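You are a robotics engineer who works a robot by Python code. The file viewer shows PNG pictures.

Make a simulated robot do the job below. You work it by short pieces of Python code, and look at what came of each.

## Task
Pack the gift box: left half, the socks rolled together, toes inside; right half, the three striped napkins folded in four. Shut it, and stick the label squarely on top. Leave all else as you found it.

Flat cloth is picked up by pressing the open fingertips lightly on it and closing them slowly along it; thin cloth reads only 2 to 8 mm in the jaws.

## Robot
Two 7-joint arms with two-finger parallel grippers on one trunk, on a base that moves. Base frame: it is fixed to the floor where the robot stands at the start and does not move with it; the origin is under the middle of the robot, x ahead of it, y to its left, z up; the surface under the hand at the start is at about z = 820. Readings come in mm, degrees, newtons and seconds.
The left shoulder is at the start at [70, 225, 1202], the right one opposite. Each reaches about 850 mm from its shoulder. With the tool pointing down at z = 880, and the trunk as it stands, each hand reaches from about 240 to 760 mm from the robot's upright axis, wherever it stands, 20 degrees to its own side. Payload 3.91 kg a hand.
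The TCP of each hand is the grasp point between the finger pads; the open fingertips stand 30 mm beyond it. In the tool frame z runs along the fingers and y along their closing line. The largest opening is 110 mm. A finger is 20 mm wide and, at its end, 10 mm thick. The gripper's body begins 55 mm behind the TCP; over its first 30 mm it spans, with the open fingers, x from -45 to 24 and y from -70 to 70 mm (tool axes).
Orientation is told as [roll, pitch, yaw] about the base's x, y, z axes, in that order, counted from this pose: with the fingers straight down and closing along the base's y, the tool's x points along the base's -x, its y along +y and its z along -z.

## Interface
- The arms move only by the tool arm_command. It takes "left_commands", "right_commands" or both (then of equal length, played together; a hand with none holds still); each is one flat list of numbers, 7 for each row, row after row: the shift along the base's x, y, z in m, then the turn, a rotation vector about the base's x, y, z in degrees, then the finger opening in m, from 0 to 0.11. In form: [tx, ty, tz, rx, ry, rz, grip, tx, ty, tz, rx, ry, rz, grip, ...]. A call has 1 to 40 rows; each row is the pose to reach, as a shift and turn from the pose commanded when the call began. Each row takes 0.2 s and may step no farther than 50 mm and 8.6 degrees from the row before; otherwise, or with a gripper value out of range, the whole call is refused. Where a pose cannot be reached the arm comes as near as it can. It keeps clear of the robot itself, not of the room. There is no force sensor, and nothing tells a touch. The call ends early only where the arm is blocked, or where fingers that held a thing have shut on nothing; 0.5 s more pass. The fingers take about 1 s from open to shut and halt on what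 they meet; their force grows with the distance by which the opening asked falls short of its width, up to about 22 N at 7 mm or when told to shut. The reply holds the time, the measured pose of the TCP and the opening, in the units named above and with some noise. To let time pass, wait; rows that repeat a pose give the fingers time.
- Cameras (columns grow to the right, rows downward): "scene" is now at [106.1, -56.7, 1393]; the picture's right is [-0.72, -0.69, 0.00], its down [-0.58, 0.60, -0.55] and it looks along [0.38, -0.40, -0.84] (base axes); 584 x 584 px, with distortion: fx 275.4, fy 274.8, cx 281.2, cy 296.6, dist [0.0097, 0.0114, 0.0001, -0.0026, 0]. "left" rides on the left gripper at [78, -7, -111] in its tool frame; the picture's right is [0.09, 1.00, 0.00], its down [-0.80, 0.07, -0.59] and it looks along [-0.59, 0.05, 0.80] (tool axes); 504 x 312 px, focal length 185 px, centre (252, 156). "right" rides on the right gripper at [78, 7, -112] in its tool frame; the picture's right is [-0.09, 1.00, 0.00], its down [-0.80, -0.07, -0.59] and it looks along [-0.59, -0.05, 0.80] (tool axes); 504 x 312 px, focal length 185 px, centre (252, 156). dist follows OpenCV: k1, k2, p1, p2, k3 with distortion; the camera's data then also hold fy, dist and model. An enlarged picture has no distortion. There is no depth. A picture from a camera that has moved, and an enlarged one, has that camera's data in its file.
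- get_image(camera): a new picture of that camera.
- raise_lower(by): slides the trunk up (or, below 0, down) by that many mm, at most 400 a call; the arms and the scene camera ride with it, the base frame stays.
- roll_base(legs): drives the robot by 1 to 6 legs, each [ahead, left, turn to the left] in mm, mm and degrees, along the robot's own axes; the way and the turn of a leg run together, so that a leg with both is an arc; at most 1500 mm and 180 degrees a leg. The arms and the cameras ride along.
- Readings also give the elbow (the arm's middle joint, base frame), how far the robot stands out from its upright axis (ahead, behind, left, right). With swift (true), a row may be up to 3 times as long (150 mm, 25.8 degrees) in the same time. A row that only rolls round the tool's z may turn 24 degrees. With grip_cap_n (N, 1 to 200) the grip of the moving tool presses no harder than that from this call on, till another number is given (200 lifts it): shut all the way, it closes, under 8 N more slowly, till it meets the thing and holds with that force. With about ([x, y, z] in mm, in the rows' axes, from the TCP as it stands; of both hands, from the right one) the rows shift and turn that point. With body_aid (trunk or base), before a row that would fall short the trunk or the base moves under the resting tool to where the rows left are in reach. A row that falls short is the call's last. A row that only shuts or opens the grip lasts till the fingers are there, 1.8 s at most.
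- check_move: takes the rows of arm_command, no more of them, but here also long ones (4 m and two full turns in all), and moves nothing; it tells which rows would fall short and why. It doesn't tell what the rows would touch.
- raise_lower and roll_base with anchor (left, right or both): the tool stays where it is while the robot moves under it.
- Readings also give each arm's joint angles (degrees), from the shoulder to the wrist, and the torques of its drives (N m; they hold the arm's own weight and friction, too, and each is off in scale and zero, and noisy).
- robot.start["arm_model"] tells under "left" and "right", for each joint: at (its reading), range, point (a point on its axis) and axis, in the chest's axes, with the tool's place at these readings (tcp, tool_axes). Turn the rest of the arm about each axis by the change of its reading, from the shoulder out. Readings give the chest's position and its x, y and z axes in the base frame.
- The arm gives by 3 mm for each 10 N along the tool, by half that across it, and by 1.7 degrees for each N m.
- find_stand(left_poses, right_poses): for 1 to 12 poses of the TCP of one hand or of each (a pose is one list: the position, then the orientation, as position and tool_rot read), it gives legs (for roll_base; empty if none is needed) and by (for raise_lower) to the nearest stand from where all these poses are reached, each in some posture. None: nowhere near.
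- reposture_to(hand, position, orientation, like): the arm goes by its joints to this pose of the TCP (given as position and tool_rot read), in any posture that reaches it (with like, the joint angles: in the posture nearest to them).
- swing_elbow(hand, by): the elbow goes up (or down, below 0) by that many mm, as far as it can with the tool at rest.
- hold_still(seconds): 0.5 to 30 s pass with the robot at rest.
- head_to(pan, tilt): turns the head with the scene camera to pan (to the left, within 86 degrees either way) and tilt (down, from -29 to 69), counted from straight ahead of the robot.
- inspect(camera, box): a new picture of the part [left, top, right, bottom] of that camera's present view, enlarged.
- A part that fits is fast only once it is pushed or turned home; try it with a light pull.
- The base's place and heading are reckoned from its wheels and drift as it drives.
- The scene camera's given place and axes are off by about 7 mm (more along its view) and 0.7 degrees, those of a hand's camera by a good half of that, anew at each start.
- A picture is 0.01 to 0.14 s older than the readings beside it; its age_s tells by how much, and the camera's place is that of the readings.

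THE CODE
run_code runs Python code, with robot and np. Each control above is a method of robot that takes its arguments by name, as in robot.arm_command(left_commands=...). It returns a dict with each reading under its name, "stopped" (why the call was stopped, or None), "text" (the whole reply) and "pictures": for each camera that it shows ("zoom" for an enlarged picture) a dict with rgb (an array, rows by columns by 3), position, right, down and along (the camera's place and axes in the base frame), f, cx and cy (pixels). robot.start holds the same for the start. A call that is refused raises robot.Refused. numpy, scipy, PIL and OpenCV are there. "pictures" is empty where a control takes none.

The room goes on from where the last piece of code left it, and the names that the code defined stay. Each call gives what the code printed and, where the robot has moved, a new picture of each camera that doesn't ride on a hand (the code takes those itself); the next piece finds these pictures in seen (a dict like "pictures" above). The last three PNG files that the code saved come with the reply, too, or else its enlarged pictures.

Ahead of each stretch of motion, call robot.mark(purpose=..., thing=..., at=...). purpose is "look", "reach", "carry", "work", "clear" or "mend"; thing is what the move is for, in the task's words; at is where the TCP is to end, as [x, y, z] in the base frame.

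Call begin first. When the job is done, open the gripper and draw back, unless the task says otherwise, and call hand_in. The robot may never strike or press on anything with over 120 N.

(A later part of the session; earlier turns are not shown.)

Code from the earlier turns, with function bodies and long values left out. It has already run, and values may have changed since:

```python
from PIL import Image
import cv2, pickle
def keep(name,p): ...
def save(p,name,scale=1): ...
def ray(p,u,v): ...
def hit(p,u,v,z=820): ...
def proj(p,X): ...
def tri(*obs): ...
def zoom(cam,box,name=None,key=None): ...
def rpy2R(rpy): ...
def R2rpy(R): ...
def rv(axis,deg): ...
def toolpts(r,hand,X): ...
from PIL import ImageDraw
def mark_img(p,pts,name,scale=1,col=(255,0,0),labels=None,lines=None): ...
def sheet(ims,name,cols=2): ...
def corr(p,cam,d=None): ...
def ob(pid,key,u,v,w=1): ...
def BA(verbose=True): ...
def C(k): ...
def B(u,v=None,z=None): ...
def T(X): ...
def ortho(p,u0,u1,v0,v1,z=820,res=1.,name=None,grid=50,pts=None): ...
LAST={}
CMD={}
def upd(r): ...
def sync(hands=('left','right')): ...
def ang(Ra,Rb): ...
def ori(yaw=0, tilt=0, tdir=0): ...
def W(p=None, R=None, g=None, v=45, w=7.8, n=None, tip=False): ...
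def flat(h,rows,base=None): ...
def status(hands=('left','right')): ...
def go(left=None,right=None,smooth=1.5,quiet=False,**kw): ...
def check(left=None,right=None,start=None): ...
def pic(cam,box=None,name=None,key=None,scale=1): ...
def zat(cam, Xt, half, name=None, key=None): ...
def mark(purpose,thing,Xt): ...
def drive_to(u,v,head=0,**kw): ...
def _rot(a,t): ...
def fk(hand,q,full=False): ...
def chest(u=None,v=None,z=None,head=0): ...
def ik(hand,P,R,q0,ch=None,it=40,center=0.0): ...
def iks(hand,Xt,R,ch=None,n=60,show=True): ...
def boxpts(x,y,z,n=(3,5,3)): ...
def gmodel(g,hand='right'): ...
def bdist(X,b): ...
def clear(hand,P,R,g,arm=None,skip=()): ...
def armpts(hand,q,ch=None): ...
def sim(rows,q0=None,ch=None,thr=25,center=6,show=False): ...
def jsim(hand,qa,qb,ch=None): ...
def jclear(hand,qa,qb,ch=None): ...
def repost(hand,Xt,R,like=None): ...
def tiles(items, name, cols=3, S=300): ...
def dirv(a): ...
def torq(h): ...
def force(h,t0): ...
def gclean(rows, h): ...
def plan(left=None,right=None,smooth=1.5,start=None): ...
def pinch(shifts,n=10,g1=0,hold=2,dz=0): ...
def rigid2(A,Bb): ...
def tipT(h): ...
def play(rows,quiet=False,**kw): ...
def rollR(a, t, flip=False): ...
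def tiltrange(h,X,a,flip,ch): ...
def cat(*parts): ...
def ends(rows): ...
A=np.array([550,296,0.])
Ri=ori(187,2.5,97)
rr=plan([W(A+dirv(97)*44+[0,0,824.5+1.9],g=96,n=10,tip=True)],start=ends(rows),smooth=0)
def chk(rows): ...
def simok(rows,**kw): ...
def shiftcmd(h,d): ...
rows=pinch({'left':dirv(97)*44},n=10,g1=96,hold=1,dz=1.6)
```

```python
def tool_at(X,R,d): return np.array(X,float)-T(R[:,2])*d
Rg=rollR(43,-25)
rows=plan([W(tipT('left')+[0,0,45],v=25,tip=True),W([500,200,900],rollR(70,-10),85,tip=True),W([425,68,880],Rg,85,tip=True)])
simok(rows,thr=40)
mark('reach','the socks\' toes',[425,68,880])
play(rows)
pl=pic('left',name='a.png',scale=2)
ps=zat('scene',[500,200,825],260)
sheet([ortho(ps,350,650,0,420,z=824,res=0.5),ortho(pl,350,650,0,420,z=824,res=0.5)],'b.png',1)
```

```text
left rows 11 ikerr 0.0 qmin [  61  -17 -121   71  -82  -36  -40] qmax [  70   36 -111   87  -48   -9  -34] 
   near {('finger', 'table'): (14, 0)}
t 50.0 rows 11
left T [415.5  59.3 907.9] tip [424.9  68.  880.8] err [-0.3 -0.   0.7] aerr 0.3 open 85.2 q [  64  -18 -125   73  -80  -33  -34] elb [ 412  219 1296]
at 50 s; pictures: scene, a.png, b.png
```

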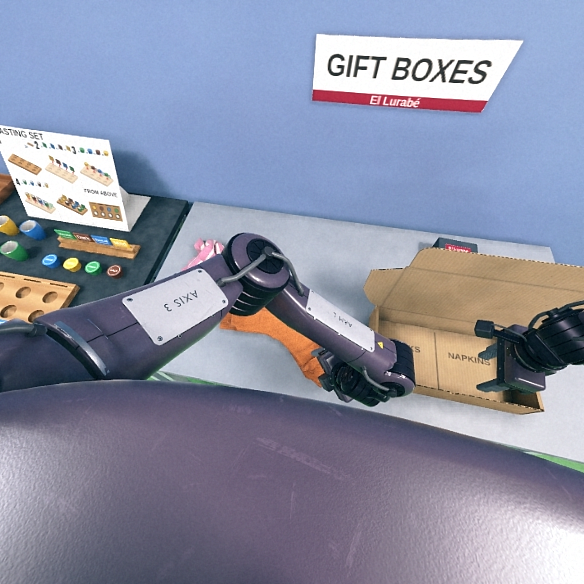

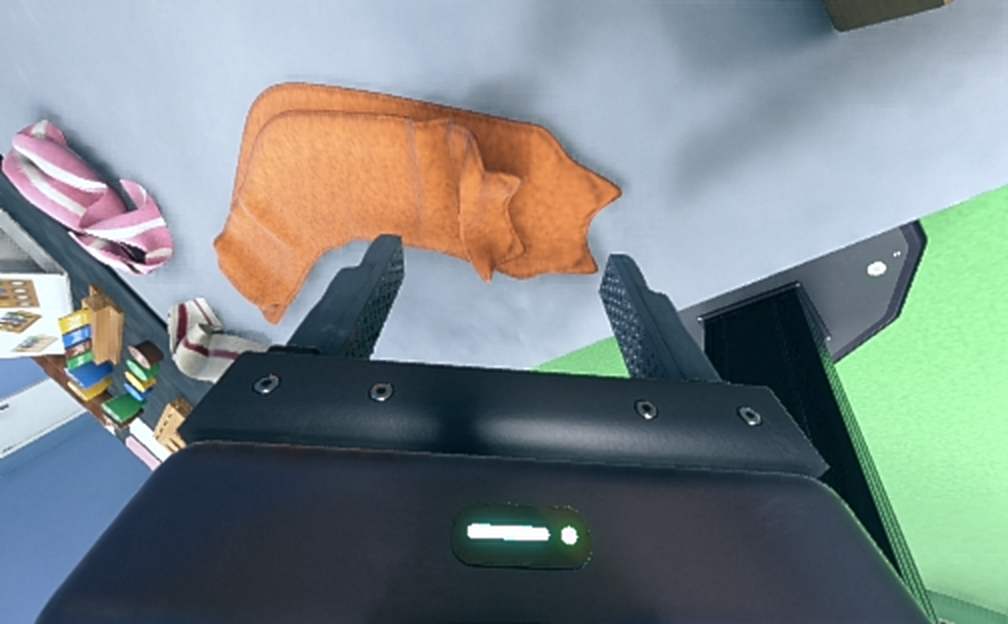

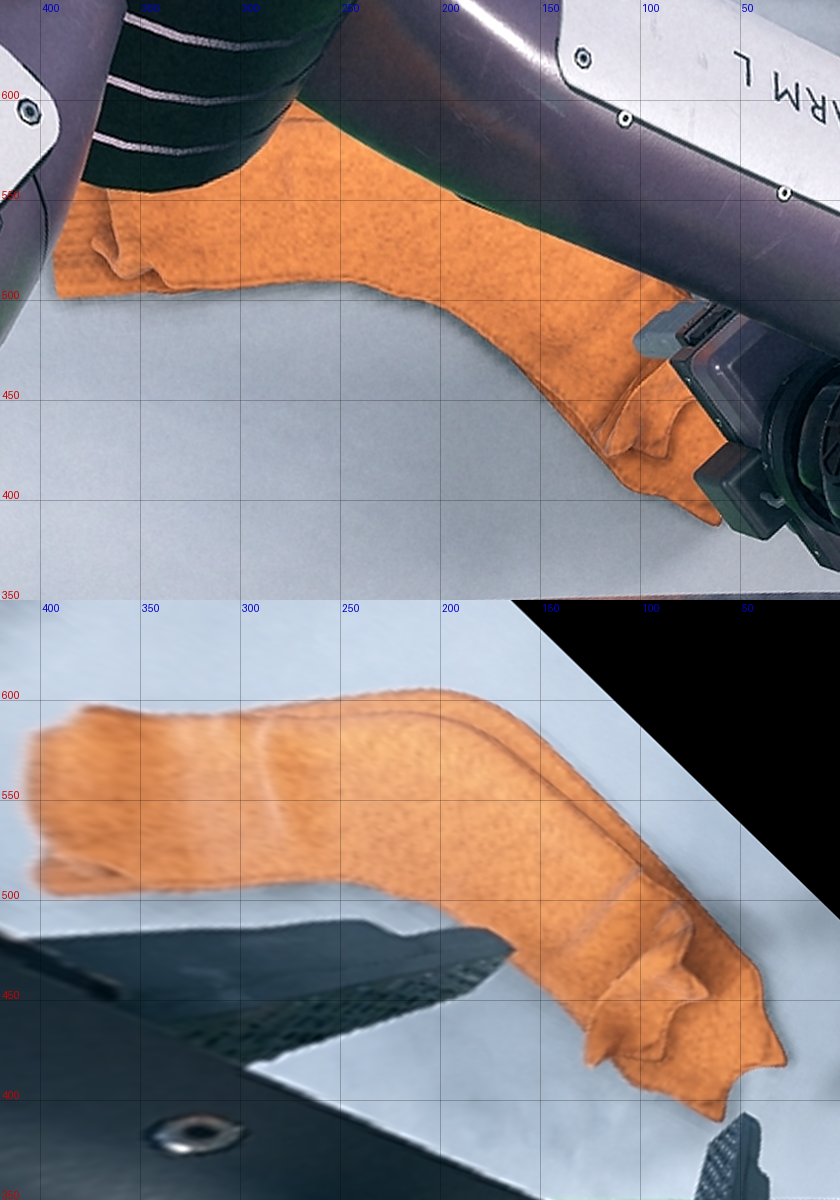

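```python
def pose_edge(Xedge,a,t,g,which):
    # pose from the inner tip edge of the rear (-1) or front (+1) finger, or the tips' middle (0)
    R=rollR(a,t); tr=np.radians(t); fwd=dirv(a)*np.cos(tr)+np.array([0,0,-np.sin(tr)])
    tip=np.array(Xedge,float)-which*fwd*g/2
    return (B(tip)-30*R[:,2],R,float(g))
def Wp(pose,**kw): return W(T(pose[0]),pose[1],pose[2],**kw)
O=np.array([403,43,0.]); a=44
F=O+dirv(a)*83+[0,0,825]
p0=pose_edge(F+[0,0,25],a,-4,80,1); p1=pose_edge(F,a,-3.6,80,1)
rows=plan([Wp(p0,v=25),Wp(p1,v=9)])
cl=[]
gs=list(np.linspace(80,10,11))
for i in range(1,13):
    g=gs[min(i,10)]; ga=max(gs[min(i-1,10)],14); t=-np.degrees(np.arcsin(5.5/(ga+8)))
    P,R,_=pose_edge(F,a,t,ga,1); cl.append((P,R,g))
rows=cat(rows,{'left':cl})
simok(rows,thr=40)
mark('work','the socks',T(cl[-1][0]))
play(rows,grip_cap_n=10)
pic('left',[120,40,384,204],'a.png'); zat('scene',[460,100,835],70,'b.png')
```

```text
left rows 19 ikerr 0.0 qmin [  46  -15 -121   67  -78  -50  -75] qmax [ 62   4 -98  76 -60 -28 -39] 
   near {('finger', 'table'): (1, 6)}
t 54.9 rows 19
left T [452.   90.1 854.8] tip [457.2  95.1 825.7] err [-0.5 -0.6  2.5] aerr 0.6 open 25.4 q [  63   -6 -124   71  -61  -28  -54] elb [ 425  282 1284]
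at 55 s; pictures: scene, a.png, b.png
```

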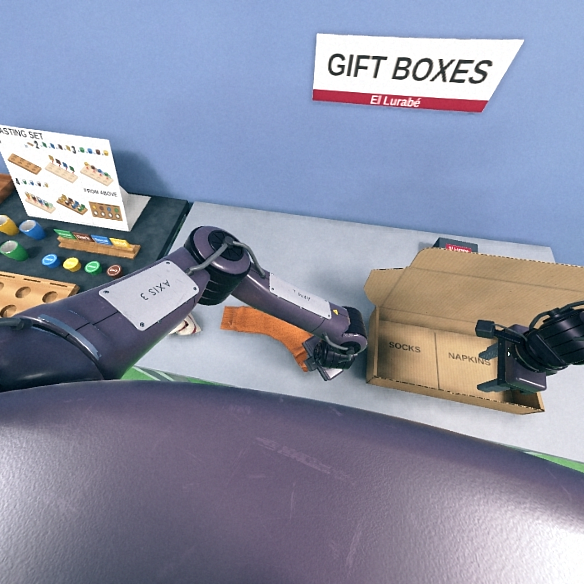

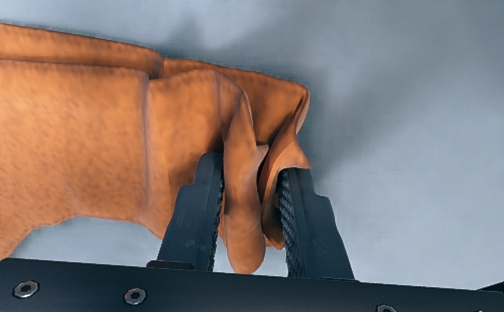

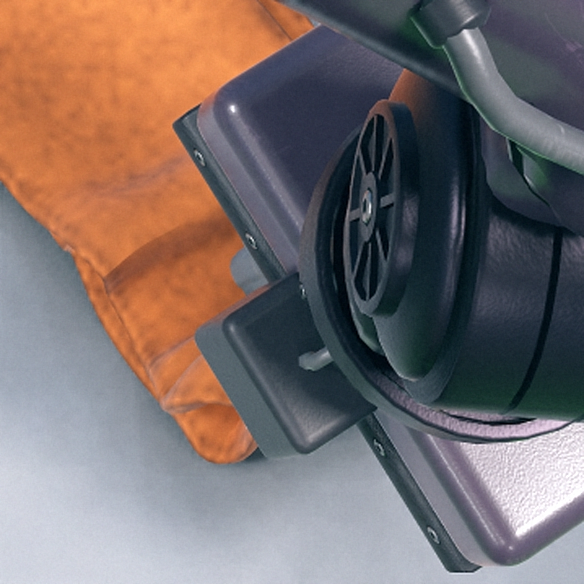

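```python
def turn_rows(Fedge,a0,a1,t0,t1,g,gcmd,adv,zlo=827,z0=None,step=7.):
    n=int(np.ceil(abs(t1-t0)/step))+1; out=[]
    for i in range(1,n+1):
        f=i/n; f=0.5*f+0.5*(3*f*f-2*f**3); t=t0+(t1-t0)*f; a=a0+(a1-a0)*f
        X=np.array(Fedge,float)+dirv((a0+a)/2)*adv*f; X[2]=zlo+9*max(0,np.sin(np.radians(t)))
        P,R,_=pose_edge(X,a,t,g,1); out.append((P,R,gcmd))
    return out,X
r1,X=turn_rows(F,44,44,-14.5,55,16,10,6,zlo=828)
rows={'left':r1}
simok(rows,thr=30)
mark('work','the socks',T(r1[-1][0]))
play(rows)
pic('left',[120,40,384,204],'a.png'); zat('scene',[460,100,835],70,'b.png')
```

```text
left rows 11 ikerr 0.0 qmin [  54   -4 -130   21  -61  -28 -105] qmax [  61   13 -102   72  -44   69  -60] 
   near {('finger', 'table'): (6, 0), ('body', 'table'): (15, 10)}
t 58.5 rows 11
left T [482.1 119.  859. ] tip [464.6 101.8 841.8] err [ 0.7  0.3 -0.1] aerr 0.4 open 9.6 q [  56    0 -128   28  -42   65  -92] elb [ 407  312 1250]
at 58 s; pictures: scene, a.png, b.png
```

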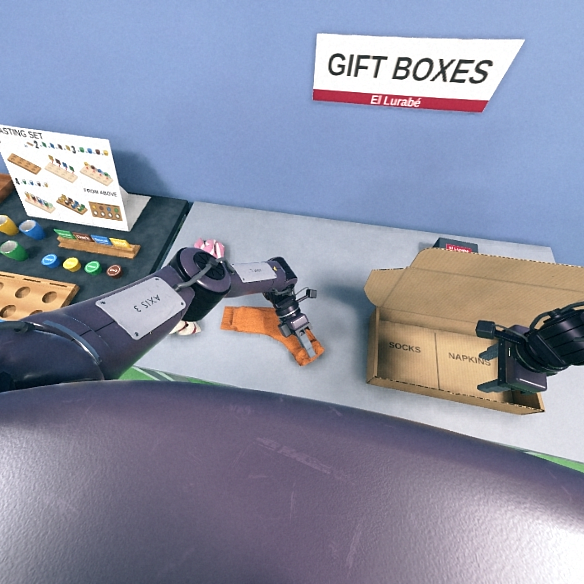

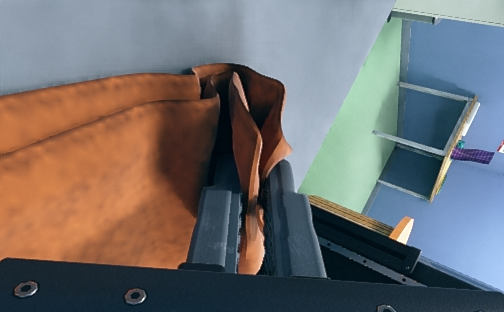

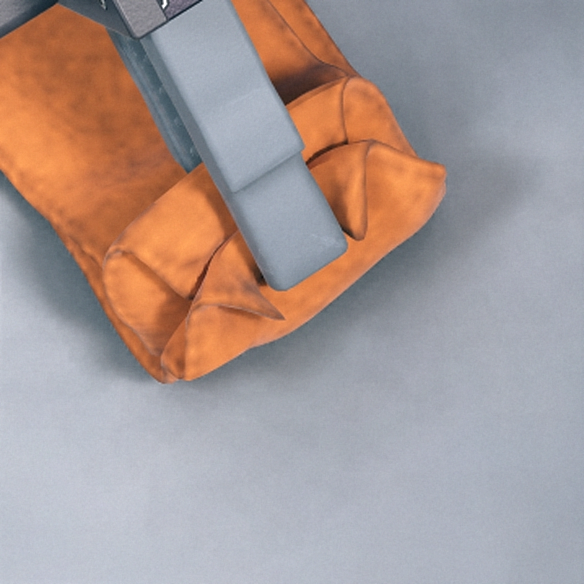

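```python
def release_rows(X,a,t,g_now,g_open,out=42,up=14):
    rr=[pose_edge(X,a,t,g_now+(g_open-g_now)*f,1)[:2]+(g_open,) for f in(0.3,0.7,1.)]
    return rr,[Wp(pose_edge(X+dirv(a)*out+[0,0,up],a,t,g_open,1),v=16)]
rr,w=release_rows(X,44,55,16,24)
rows={'left':rr}
rows=cat(rows,plan(w+[W(X+dirv(44)*40+[0,0,50],rollR(44,25),40,tip=True),W(X+dirv(44)*0+[0,0,45],rollR(44,-15),56,tip=True)],start=ends(rows)))
rows['left']=gclean(rows['left'],'left')
simok(rows,thr=30)
mark('work','the socks',T(rows['left'][-1][0]))
play(rows)
def views(Xc,half=70,name='a.png'):
    a_=zat('left',Xc,half*0.8); b_=zat('scene',Xc,half)
    sheet([Image.fromarray(a_['rgb']).resize((808,500),Image.LANCZOS),Image.fromarray(b_['rgb']).resize((500,500),Image.LANCZOS)],name)
    return a_,b_
pl,ps=views([470,108,835])
sheet([ortho(q,400,580,30,230,z=832,res=0.4,grid=20) for q in(pic('left'),zat('scene',[490,130,830],130))],'b.png')
```

```text
left rows 17 ikerr 0.0 qmin [  55   -1 -133   26  -73  -35  -96] qmax [  66   19 -107   81  -39   71  -53] 
   near {('finger', 'table'): (7, 0), ('body', 'table'): (16, 0)}
t 62.3 rows 17
left T [461.6  99.6 910.3] tip [467.1 105.  881.3] err [0.2 0.2 0.9] aerr 0.2 open 55.5 q [  68   -1 -118   81  -70  -29  -49] elb [ 440  304 1309]
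at 62 s; pictures: scene, a.png, b.png
```

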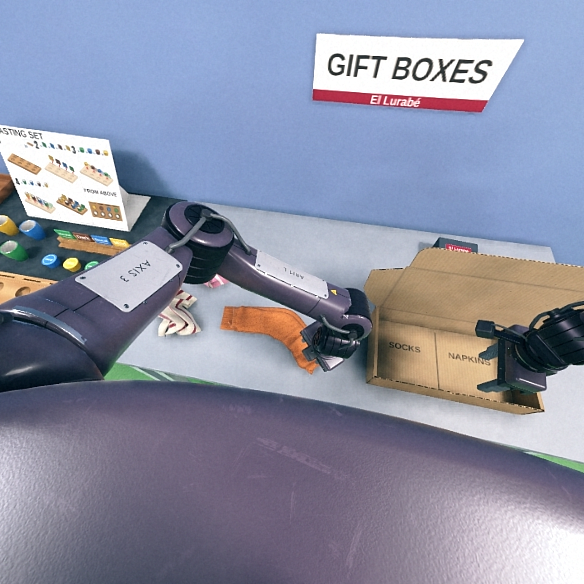

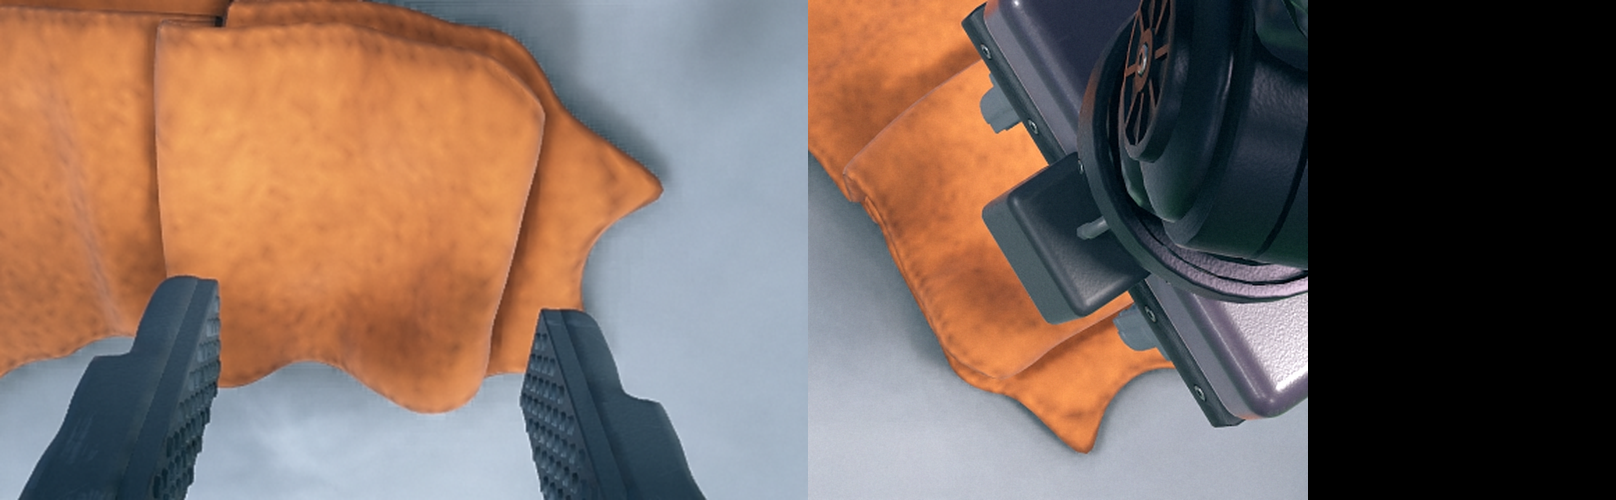

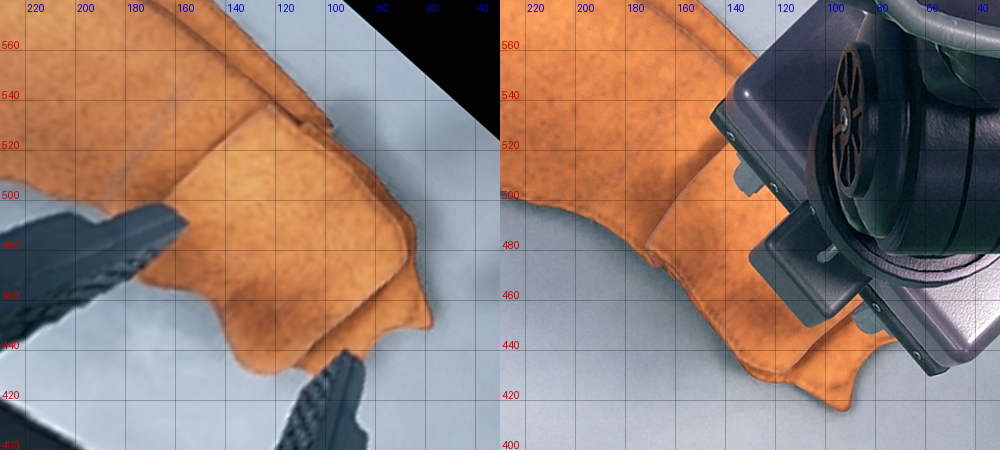

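```python
pl=pic('left',[130,50,374,201],key='toeL'); ps=zat('scene',[470,115,830],90,key='toeS')
sheet([Image.fromarray(pl['rgb']).resize((1008,624),Image.LANCZOS),Image.fromarray(ps['rgb'])],'a.png')
sheet([ortho(q,400,580,30,230,z=823,res=0.4,grid=20) for q in(pl,ps)],'b.png')
```

```text
at 62 s; pictures: b.png
```

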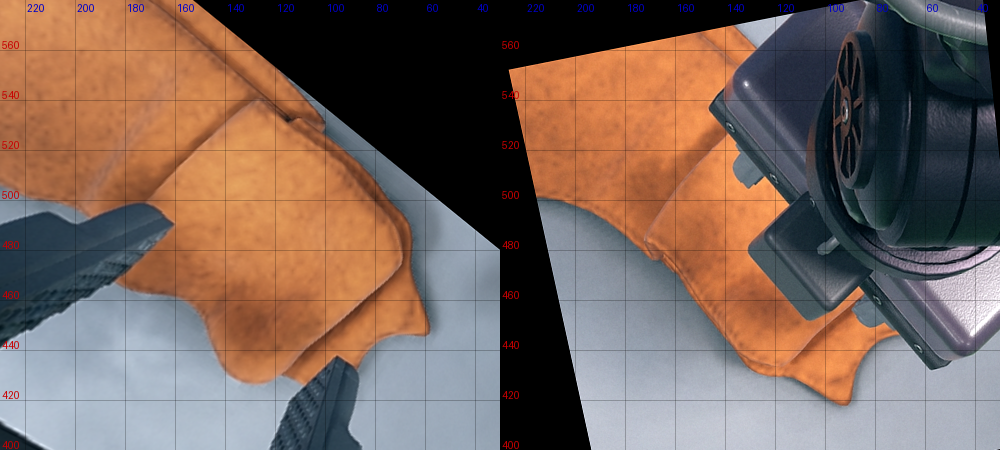

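```python
O1=np.array([432.5,75.5,0]); a=44
F=O1+dirv(a)*48+[0,0,827.5]
rows=plan([Wp(pose_edge(F+[0,0,20],a,-8.5,46,1),v=22),Wp(pose_edge(F,a,-8.5,46,1),v=8)])
cl=[]; gs=list(np.linspace(46,0,8))
for i in range(1,10):
    g=gs[min(i,7)]; ga=max(gs[min(i-1,7)],10); t=-min(15,np.degrees(np.arcsin(7.5/(ga+8))))
    P,R,_=pose_edge(F,a,t,ga,1); cl.append((P,R,g))
rows=cat(rows,{'left':cl})
mark('work','the socks',T(cl[-1][0]))
play(rows,grip_cap_n=16)
pic('left',[120,40,384,204],'a.png')
if 4<LAST['left_opening']<20:
    g=LAST['left_opening']
    def E(s,z,t): 
        P,R,_=pose_edge(O+dirv(a)*s+[0,0,z],a,t,g,1); return W(T(P),R,0,v=14)
    rows=plan([E(70,845,-20),E(44,845,-25),E(58,858,-5),E(78,848,20),E(84,834,35)]); simok(rows)
    play(rows)
    views([470,108,835],name='b.png')
```

```text
t 65.4 rows 15
left T [458.   99.8 855.8] tip [463.7 105.3 826.8] err [ 0.  -0.3  0.6] aerr 0.2 open 6.5 q [  62   -4 -122   71  -62  -30  -55] elb [ 424  291 1280]
left rows 14 ikerr 0.0 qmin [  50  -10 -118   50  -77  -50 -101] qmax [ 59  15 -95  77 -61  15 -53] 
   near {('finger', 'table'): (8, 0)}
t 69.5 rows 14
left T [474.3 112.3 860.5] tip [462.  100.4 835.8] err [0.4 0.8 0.1] aerr 0.3 open 6.2 q [  59   12 -112   57  -50   23  -89] elb [ 418  373 1272]
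at 70 s; pictures: scene, a.png, b.png
```

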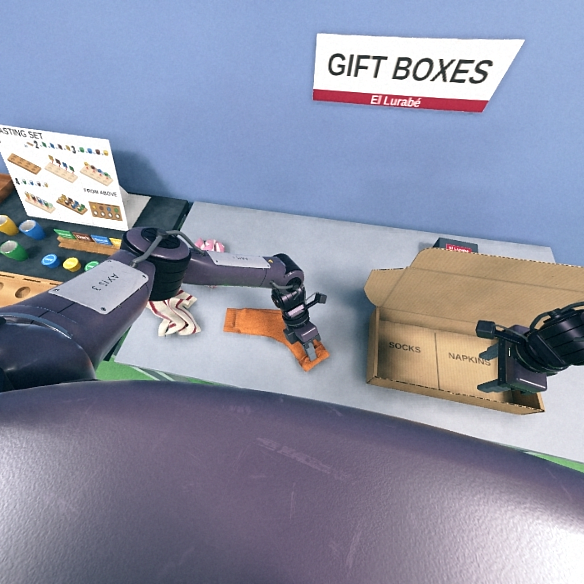

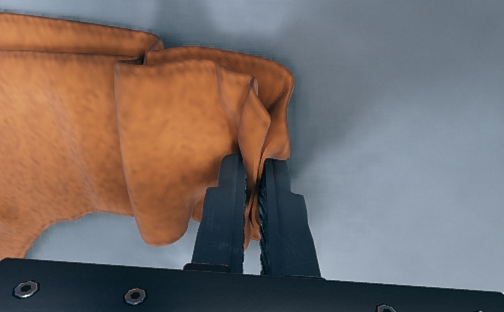

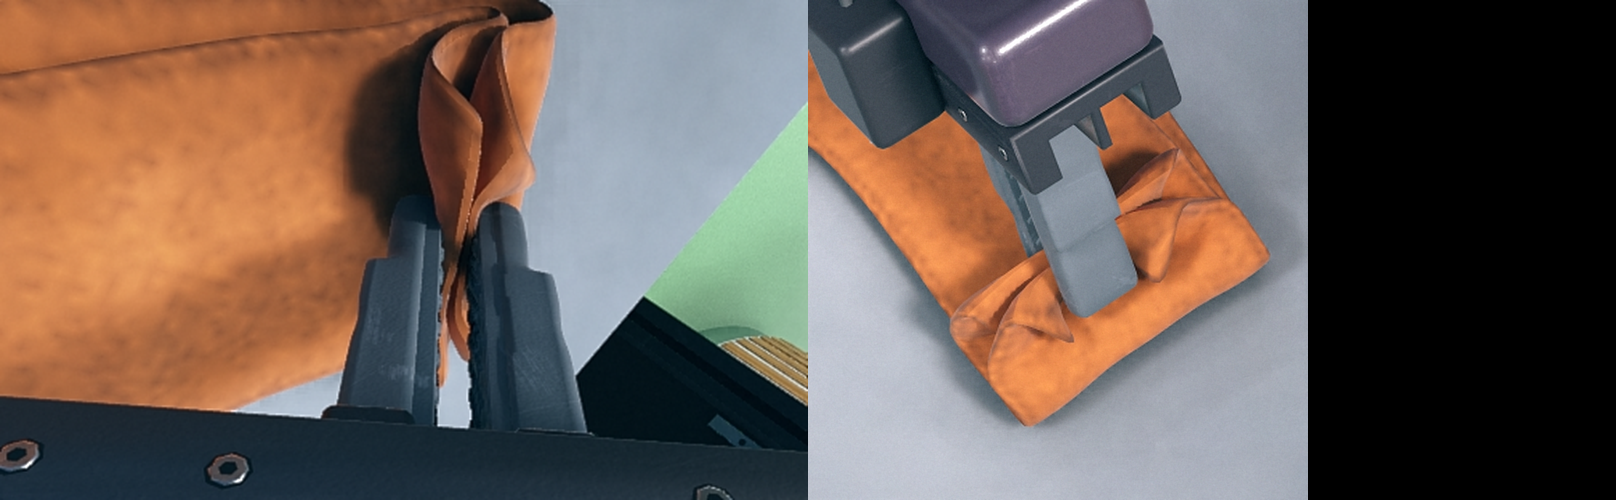

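```python
def edges(h,a):
    P,R,g=CMD[h]; g=LAST[h+'_opening']; tip=T(P+30*R[:,2]); y=T(R[:,1]); y=y*np.sign(y@dirv(a)); return tip-y*g/2,tip+y*g/2
def pose2(Xr,Xf,a):
    d=np.array(Xf)-Xr; g=np.linalg.norm(d); t=np.degrees(np.arctan2(-d[2],d@dirv(a)))
    return pose_edge(Xr,a,t,g,-1)
def rel_rows(a,dist=52,n=6,zf=None,dr=(0,0)):
    Xr,Xf=edges('left',a); out=[]; Xf1=Xf+dirv(a)*dist
    if zf: Xf1[2]=zf
    Xr1=Xr+dirv(a)*dr[0]+[0,0,dr[1]]
    t0=pose_t(CMD['left'][1],a); P1,R1,g1=pose2(Xr1,Xf1,a); t1=pose_t(R1,a); g0=np.linalg.norm(Xf-Xr)
    n=max(n,int(np.ceil(abs(t1-t0)/7)))
    for i in range(1,n+2):
        f=min(1,i/n); fa=(i-1)/n; t=t0+(t1-t0)*fa; g=g0+(g1-g0)*fa
        X=Xr+(Xr1-Xr)*fa
        P,R,_=pose_edge(X,a,t,g,-1); low=X[2]-g*np.sin(np.radians(t)); want=Xf[2]+(Xf1[2]-Xf[2])*fa
        out.append((P+np.array([0,0,max(0,want-low)]),R,g0+(g1-g0)*f))
    return out
def pose_t(R,a): z=T(R[:,2]); return np.degrees(np.arctan2(-z@dirv(a),-z[2]))
rr=rel_rows(44,56,zf=831,dr=(3,0))
for r_ in rr: print(np.round(T(r_[0]+30*r_[1][:,2])),round(pose_t(r_[1],44)),round(r_[2]))
mark('work','the socks',T(rr[-1][0]))
play({'left':rr})
views([470,108,835],name='b.png')
```

```text
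[462. 100. 836.] 35 15
[465. 103. 837.] 30 24
[468. 106. 838.] 26 32
[472. 109. 838.] 21 41
[475. 113. 838.] 16 50
[479. 116. 836.] 11 58
[483. 120. 834.] 7 58
t 72.0 rows 7
left T [484.8 123.  864.6] tip [482.3 120.6 834.8] err [-0.4  0.6  0.5] aerr 0.1 open 58.6 q [  64   11 -115   73  -52  -10  -74] elb [ 430  370 1292]
at 72 s; pictures: scene, b.png
```

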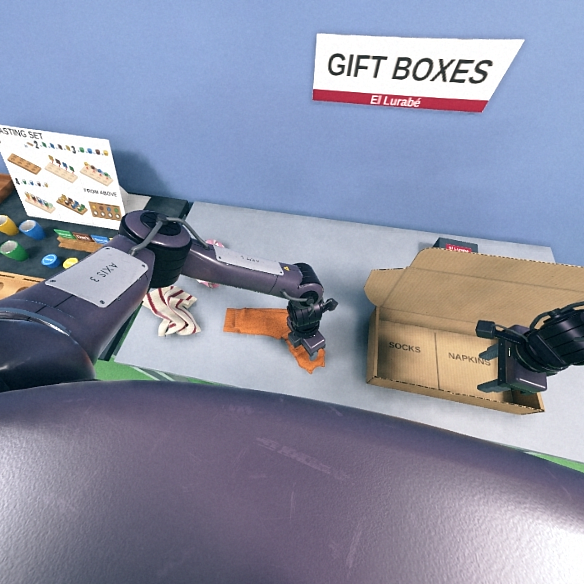

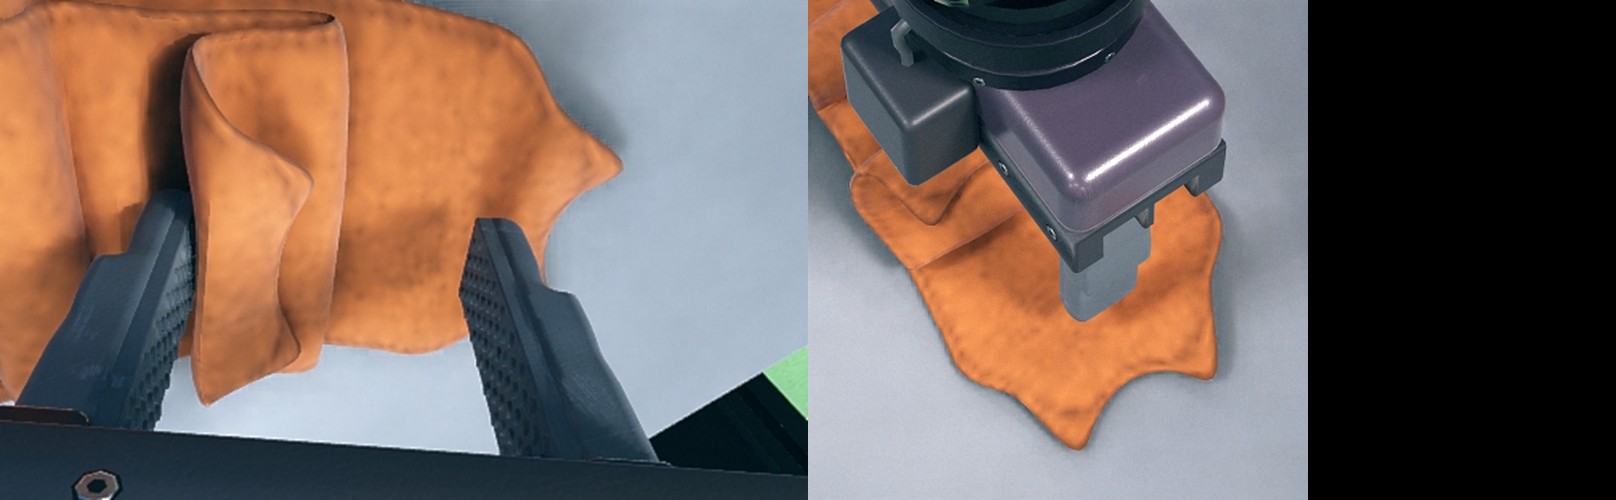

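```python
pl=pic('left',name='a.png',scale=2); ps=zat('scene',[510,170,830],130,'b.png')
ortho(ps,380,620,20,300,z=824,res=0.4,grid=20,name='c.png')
```

```text
at 72 s; pictures: a.png, b.png, c.png
```

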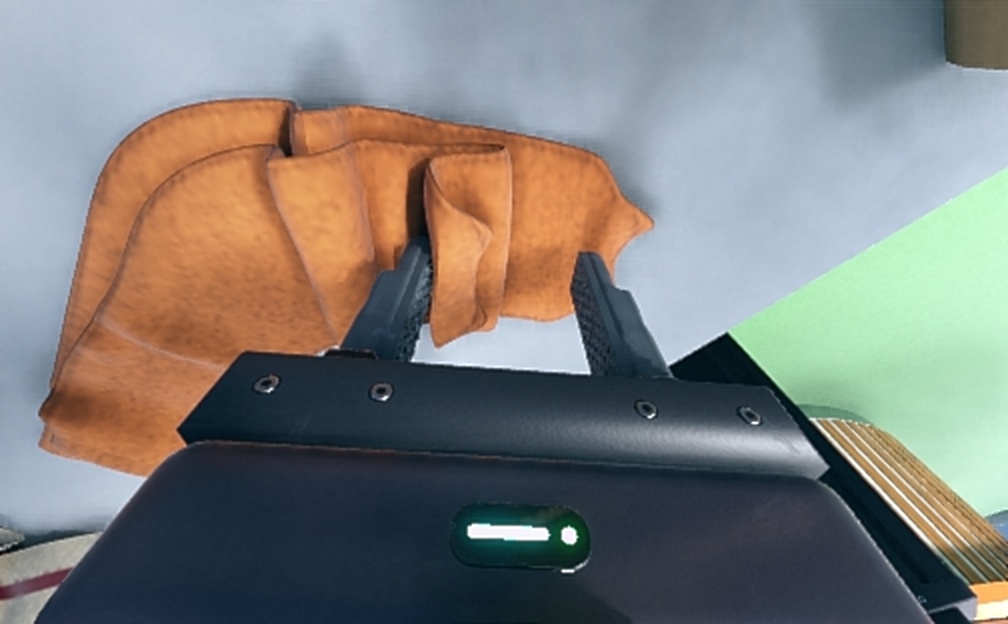

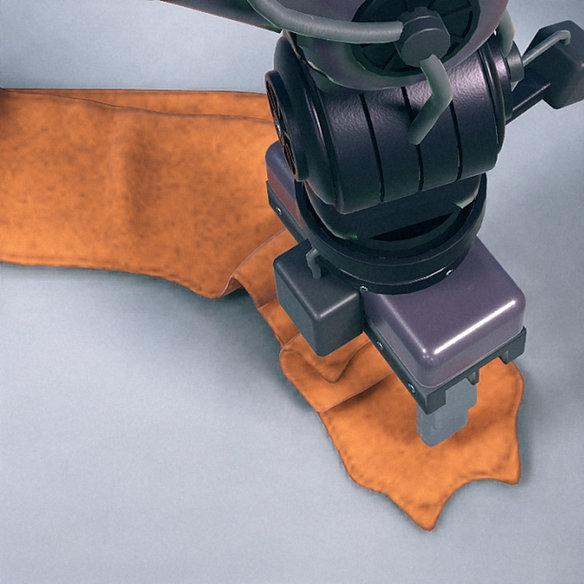

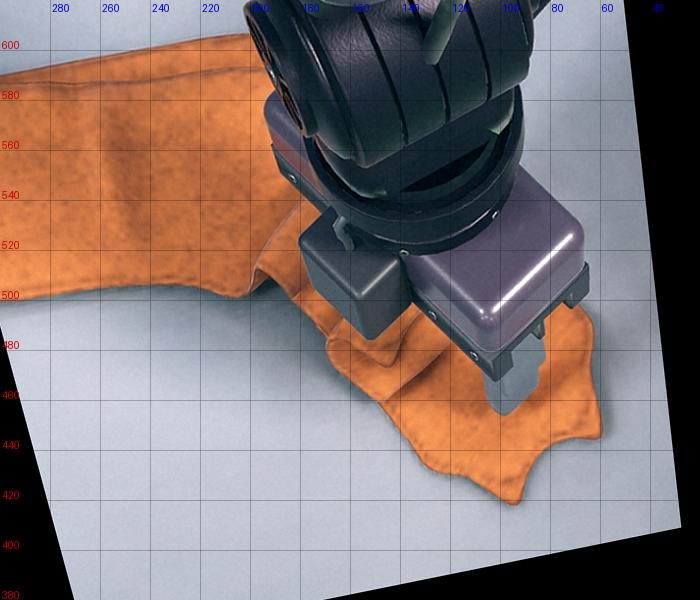

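```python
a=44
Xr,Xf=edges('left',a); sf=(Xf-O)@dirv(a); print(Xr,Xf,sf)
def SE(s,z,lat=0): return O+dirv(a)*s+dirv(a+90)*lat+[0,0,z]
lat=(Xf-O)@dirv(a+90)
rows=plan([Wp(pose_edge(SE(sf,831,lat),a,2,96,1),n=3),Wp(pose_edge(SE(sf,826.5,lat),a,-3.5,96,1),n=2)],smooth=1)
cl=[]; n=12; gs=list(np.linspace(96,6,n+1))
for i in range(1,n+3):
    g=gs[min(i,n)]; f=min(1,(i-1)/n); ga=max(gs[min(i-1,n)],16); t=-min(12,np.degrees(np.arcsin(6/(ga+8))))
    P,R,_=pose_edge(SE(sf-45*min(1,f*1.2),826.5,lat),a,t,ga,1); cl.append((P,R,g))
rows=cat(rows,{'left':cl})
mark('mend','the socks',T(cl[-1][0]))
play(rows,grip_cap_n=14)
pic('left',[100,30,404,218],'a.png');zat('scene',[480,130,830],100,'b.png')
```

```text
[461.79  99.77 837.65] [503.67 140.22 830.99] 139.94800072367266
t 76.6 rows 20
left T [461.1 100.1 854.5] tip [465.6 104.5 825.2] err [-0.1  0.9  0.3] aerr 0.3 open 9.6 q [  61   -1 -119   71  -61  -30  -60] elb [ 423  305 1276]
at 77 s; pictures: scene, a.png, b.png
```

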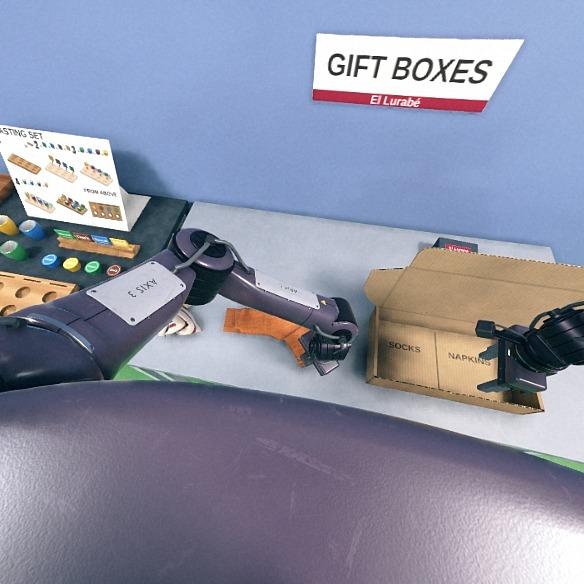

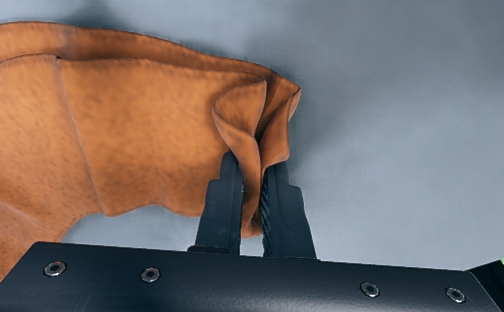

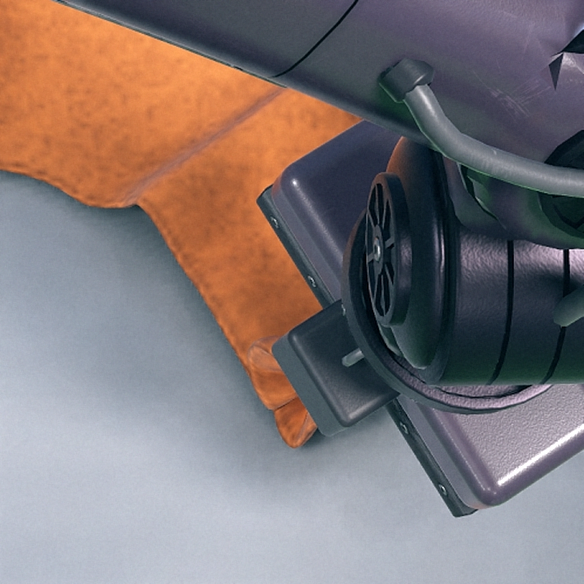

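```python
g=10
def E(s,z,t,a=44,gc=6,v=12,lat=0,g=10): 
    P,R,_=pose_edge(SE(s,z,lat),a,t,g,1); return W(T(P),R,gc,v=v)
rows=plan([E(88,838,-8),E(100,846,15),E(109,843,33)])
mark('work','the socks',T(rows['left'][-1][0]))
play(rows)
pic('left',[100,30,404,218],'a.png')
rr=rel_rows(44,40,n=5,zf=842,dr=(6,1))
play({'left':rr})
views([475,113,835],name='b.png')
```

```text
t 79.0 rows 8
left T [490.8 127.7 871.5] tip [479.2 116.3 846.3] err [0.7 0.5 0.6] aerr 0.3 open 8.4 q [  61   14 -110   58  -52   22  -90] elb [ 422  382 1281]
t 81.0 rows 6
left T [499.3 135.5 875.4] tip [495.6 132.  845.8] err [0.7 0.2 0.3] aerr 0.1 open 41.5 q [  66   14 -114   73  -52   -5  -77] elb [ 432  382 1302]
at 81 s; pictures: scene, a.png, b.png
```

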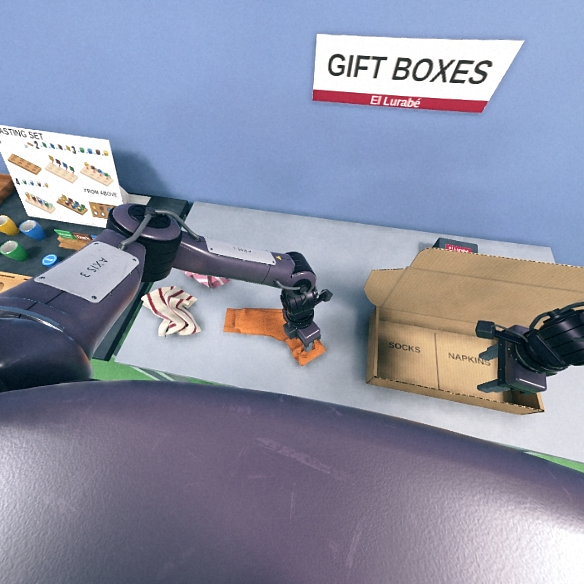

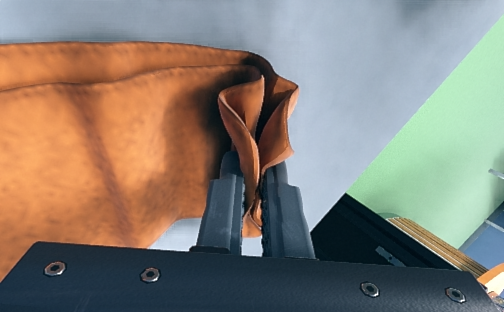

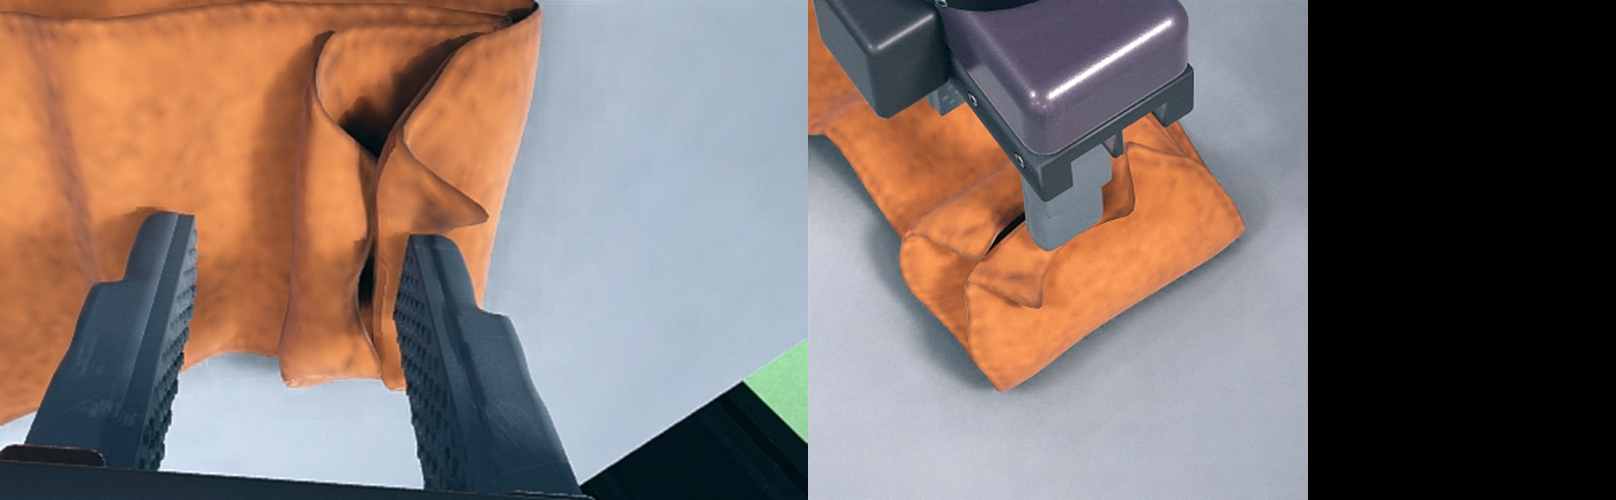

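```python
def sview(q,z,a=44,Oo=None,s0=40,s1=220,w=75,res=0.4):
    # top view with s to the left->right, lateral up (positive = left of travel)
    Oo=O if Oo is None else Oo
    Wd=int((s1-s0)/res);H=int(2*w/res)
    ss,ll=np.meshgrid(s0+(np.arange(Wd)+.5)*res,w-(np.arange(H)+.5)*res)
    X=B(Oo+ss.reshape(-1,1)*dirv(a)+ll.reshape(-1,1)*dirv(a+90)+[0,0,z])
    m=proj(q,X).astype(np.float32).reshape(H,Wd,2)-.5
    im=Image.fromarray(cv2.remap(q['rgb'],m[...,0],m[...,1],cv2.INTER_CUBIC)); d=ImageDraw.Draw(im,'RGBA')
    for s in range(int(np.ceil(s0/20)*20),int(s1),20): x=(s-s0)/res; d.line([x,0,x,H],fill=(0,0,0,50)); d.text((x+2,2),str(s),fill=(0,0,200))
    for l in range(-int(w/20)*20,int(w),20): y=(w-l)/res; d.line([0,y,Wd,y],fill=(0,0,0,50)); d.text((2,y-10),str(l),fill=(200,0,0))
    return im
pl=pic('left',[100,20,404,208]); ps=zat('scene',[490,130,830],110)
sheet([sview(q,z) for z in(828,842) for q in(pl,ps)],'a.png')
```

```text
at 81 s; pictures: a.png
```

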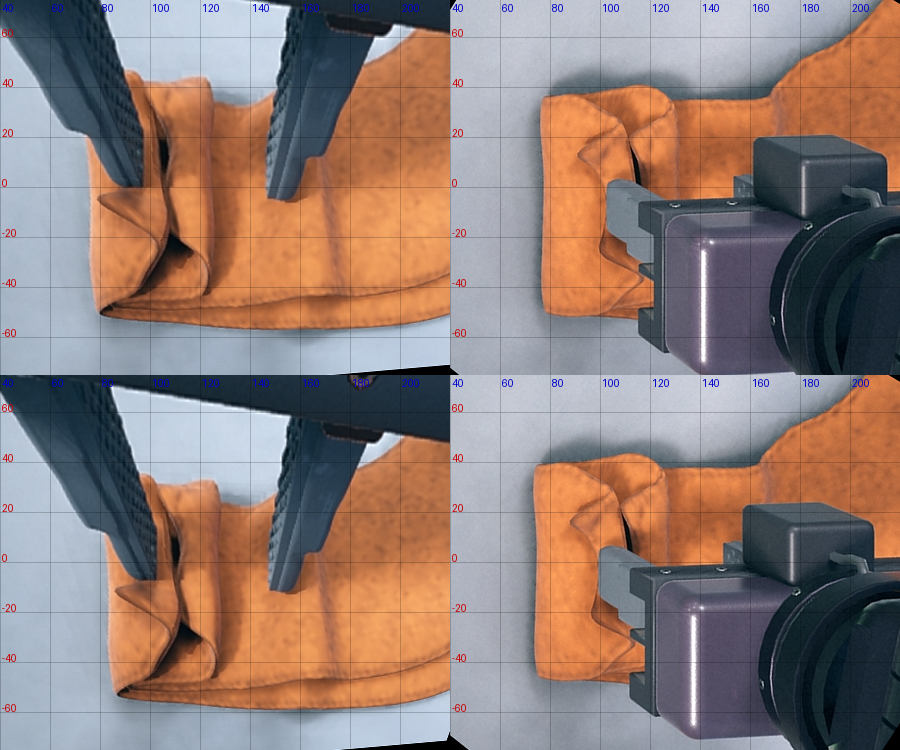

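```python
def grab_rows(Xf,a,g0,zr=821.5,g1=4,n=7,rise=8,tmax=22):
    # front finger's edge stays at Xf; the rear finger starts on the table and rises late
    out=[]; gs=np.linspace(g0,g1,n+1)
    def tilt(ga,f):
        z=zr+rise*max(0,(f-0.3)/0.7); return -min(tmax,np.degrees(np.arcsin(np.clip((Xf[2]-z)/(ga+8),-.5,.9))))
    first=pose_edge(Xf,a,tilt(g0,0),g0,1)
    for i in range(1,n+3):
        j=min(i-1,n); ga=max(gs[j],12); P,R,_=pose_edge(Xf,a,tilt(ga,j/n),ga,1); out.append((P,R,gs[min(i,n)]))
    return first,out
def raised(pose,dz,ds=0,a=0): return (pose[0]+B(dirv(a)*ds+[0,0,dz]),pose[1],pose[2])
lat=-6
first,cl=grab_rows(SE(108,833,lat),44,39)
rows=plan([Wp(raised(CMD['left'],14),v=10),Wp(raised(first,24),v=20),Wp(first,v=9)])
rows=cat(rows,{'left':cl}); simok(rows)
mark('work','the socks',T(cl[-1][0]))
play(rows,grip_cap_n=14)
pic('left',[100,30,404,218],'a.png');zat('scene',[480,130,830],100,'b.png')
```

```text
left rows 18 ikerr 0.0 qmin [  48    0 -112   65  -67  -51  -80] qmax [ 65  15 -95  76 -54  -6 -62] 
   near {('finger', 'table'): (3, 8)}
t 85.8 rows 18
left T [476.8 106.3 862.5] tip [480.6 110.  833. ] err [0.  0.3 1. ] aerr 0.1 open 7.4 q [  63    1 -119   72  -59  -26  -62] elb [ 431  316 1288]
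at 86 s; pictures: scene, a.png, b.png
```

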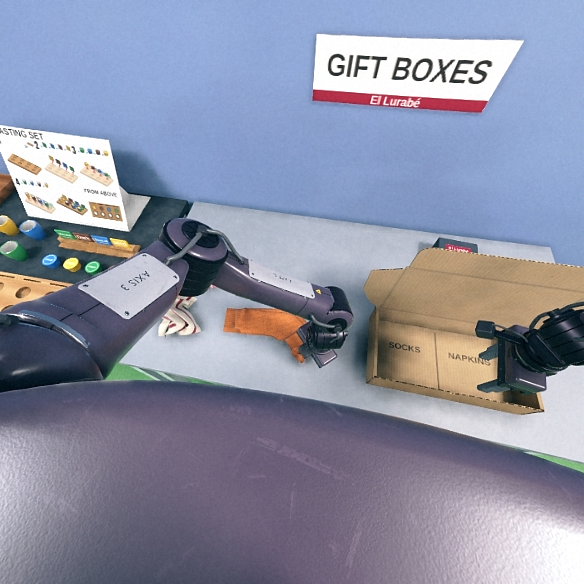

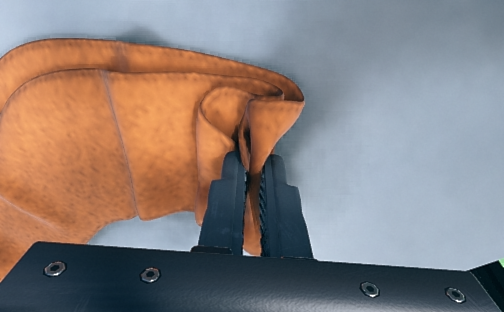

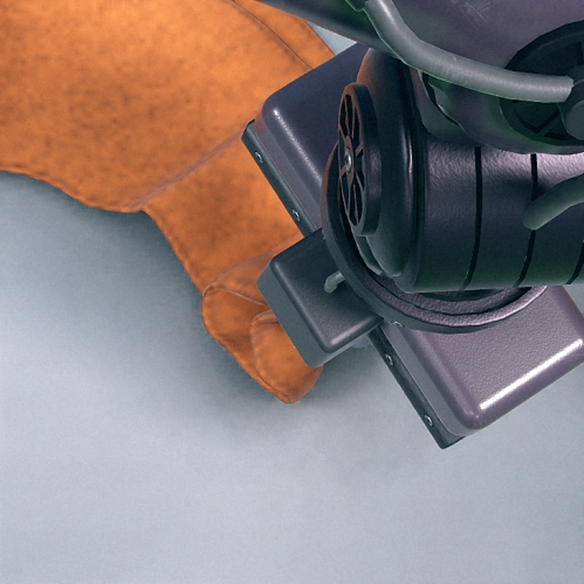

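```python
rows=plan([E(106,846,-5,gc=4,lat=-6),E(122,860,14,gc=4,lat=-6),E(146,855,35,gc=4,lat=-6)])
mark('work','the socks',T(rows['left'][-1][0]))
play(rows)
pic('left',[100,30,404,218],'a.png');zat('scene',[495,135,835],80,'b.png')
```

```text
t 88.0 rows 9
left T [521.7 149.5 883. ] tip [509.4 137.6 858.4] err [0.1 0.3 0.6] aerr 0.4 open 7.1 q [  64   12 -113   51  -54   31  -94] elb [ 429  375 1291]
at 88 s; pictures: scene, a.png, b.png
```

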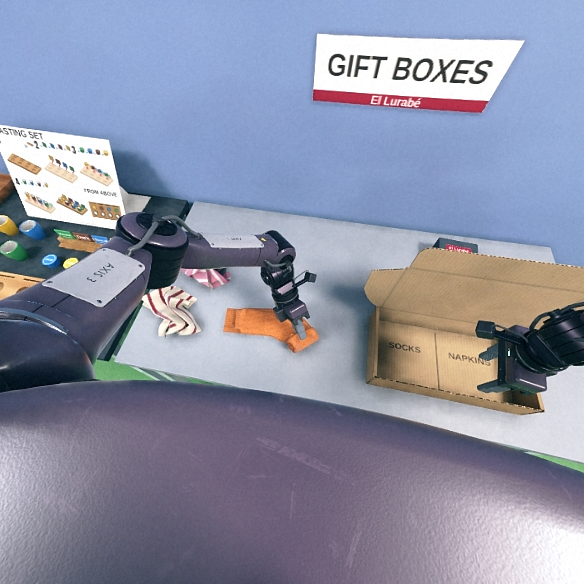

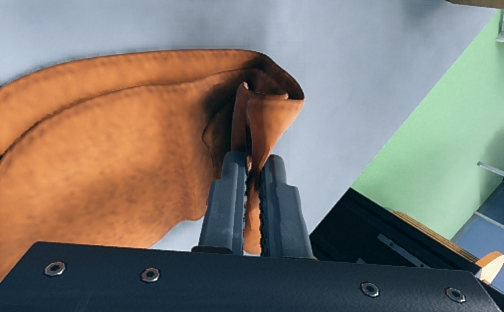

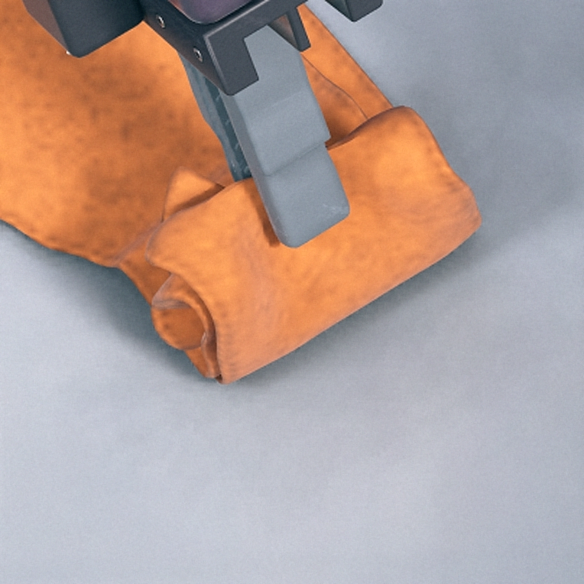

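```python
rows=plan([E(155,849,38,gc=4,lat=-6,v=7)],smooth=1)
play(rows,quiet=True)
rr=rel_rows(44,42,n=5,zf=847,dr=(5,1))
play({'left':rr})
pl=pic('left',[100,20,404,208],'b.png'); ps=zat('scene',[515,155,830],110,'c.png')
sheet([sview(q,z,s0=80,s1=260) for z in(828,842) for q in(pl,ps)],'a.png')
```

```text
t 91.9 rows 6
left T [537.  164.9 881.7] tip [533.  160.9 852.2] err [0.2 0.9 1.1] aerr 0.2 open 43.4 q [  67   15 -114   67  -53    1  -83] elb [ 435  391 1311]
at 92 s; pictures: scene, b.png, c.png, a.png
```

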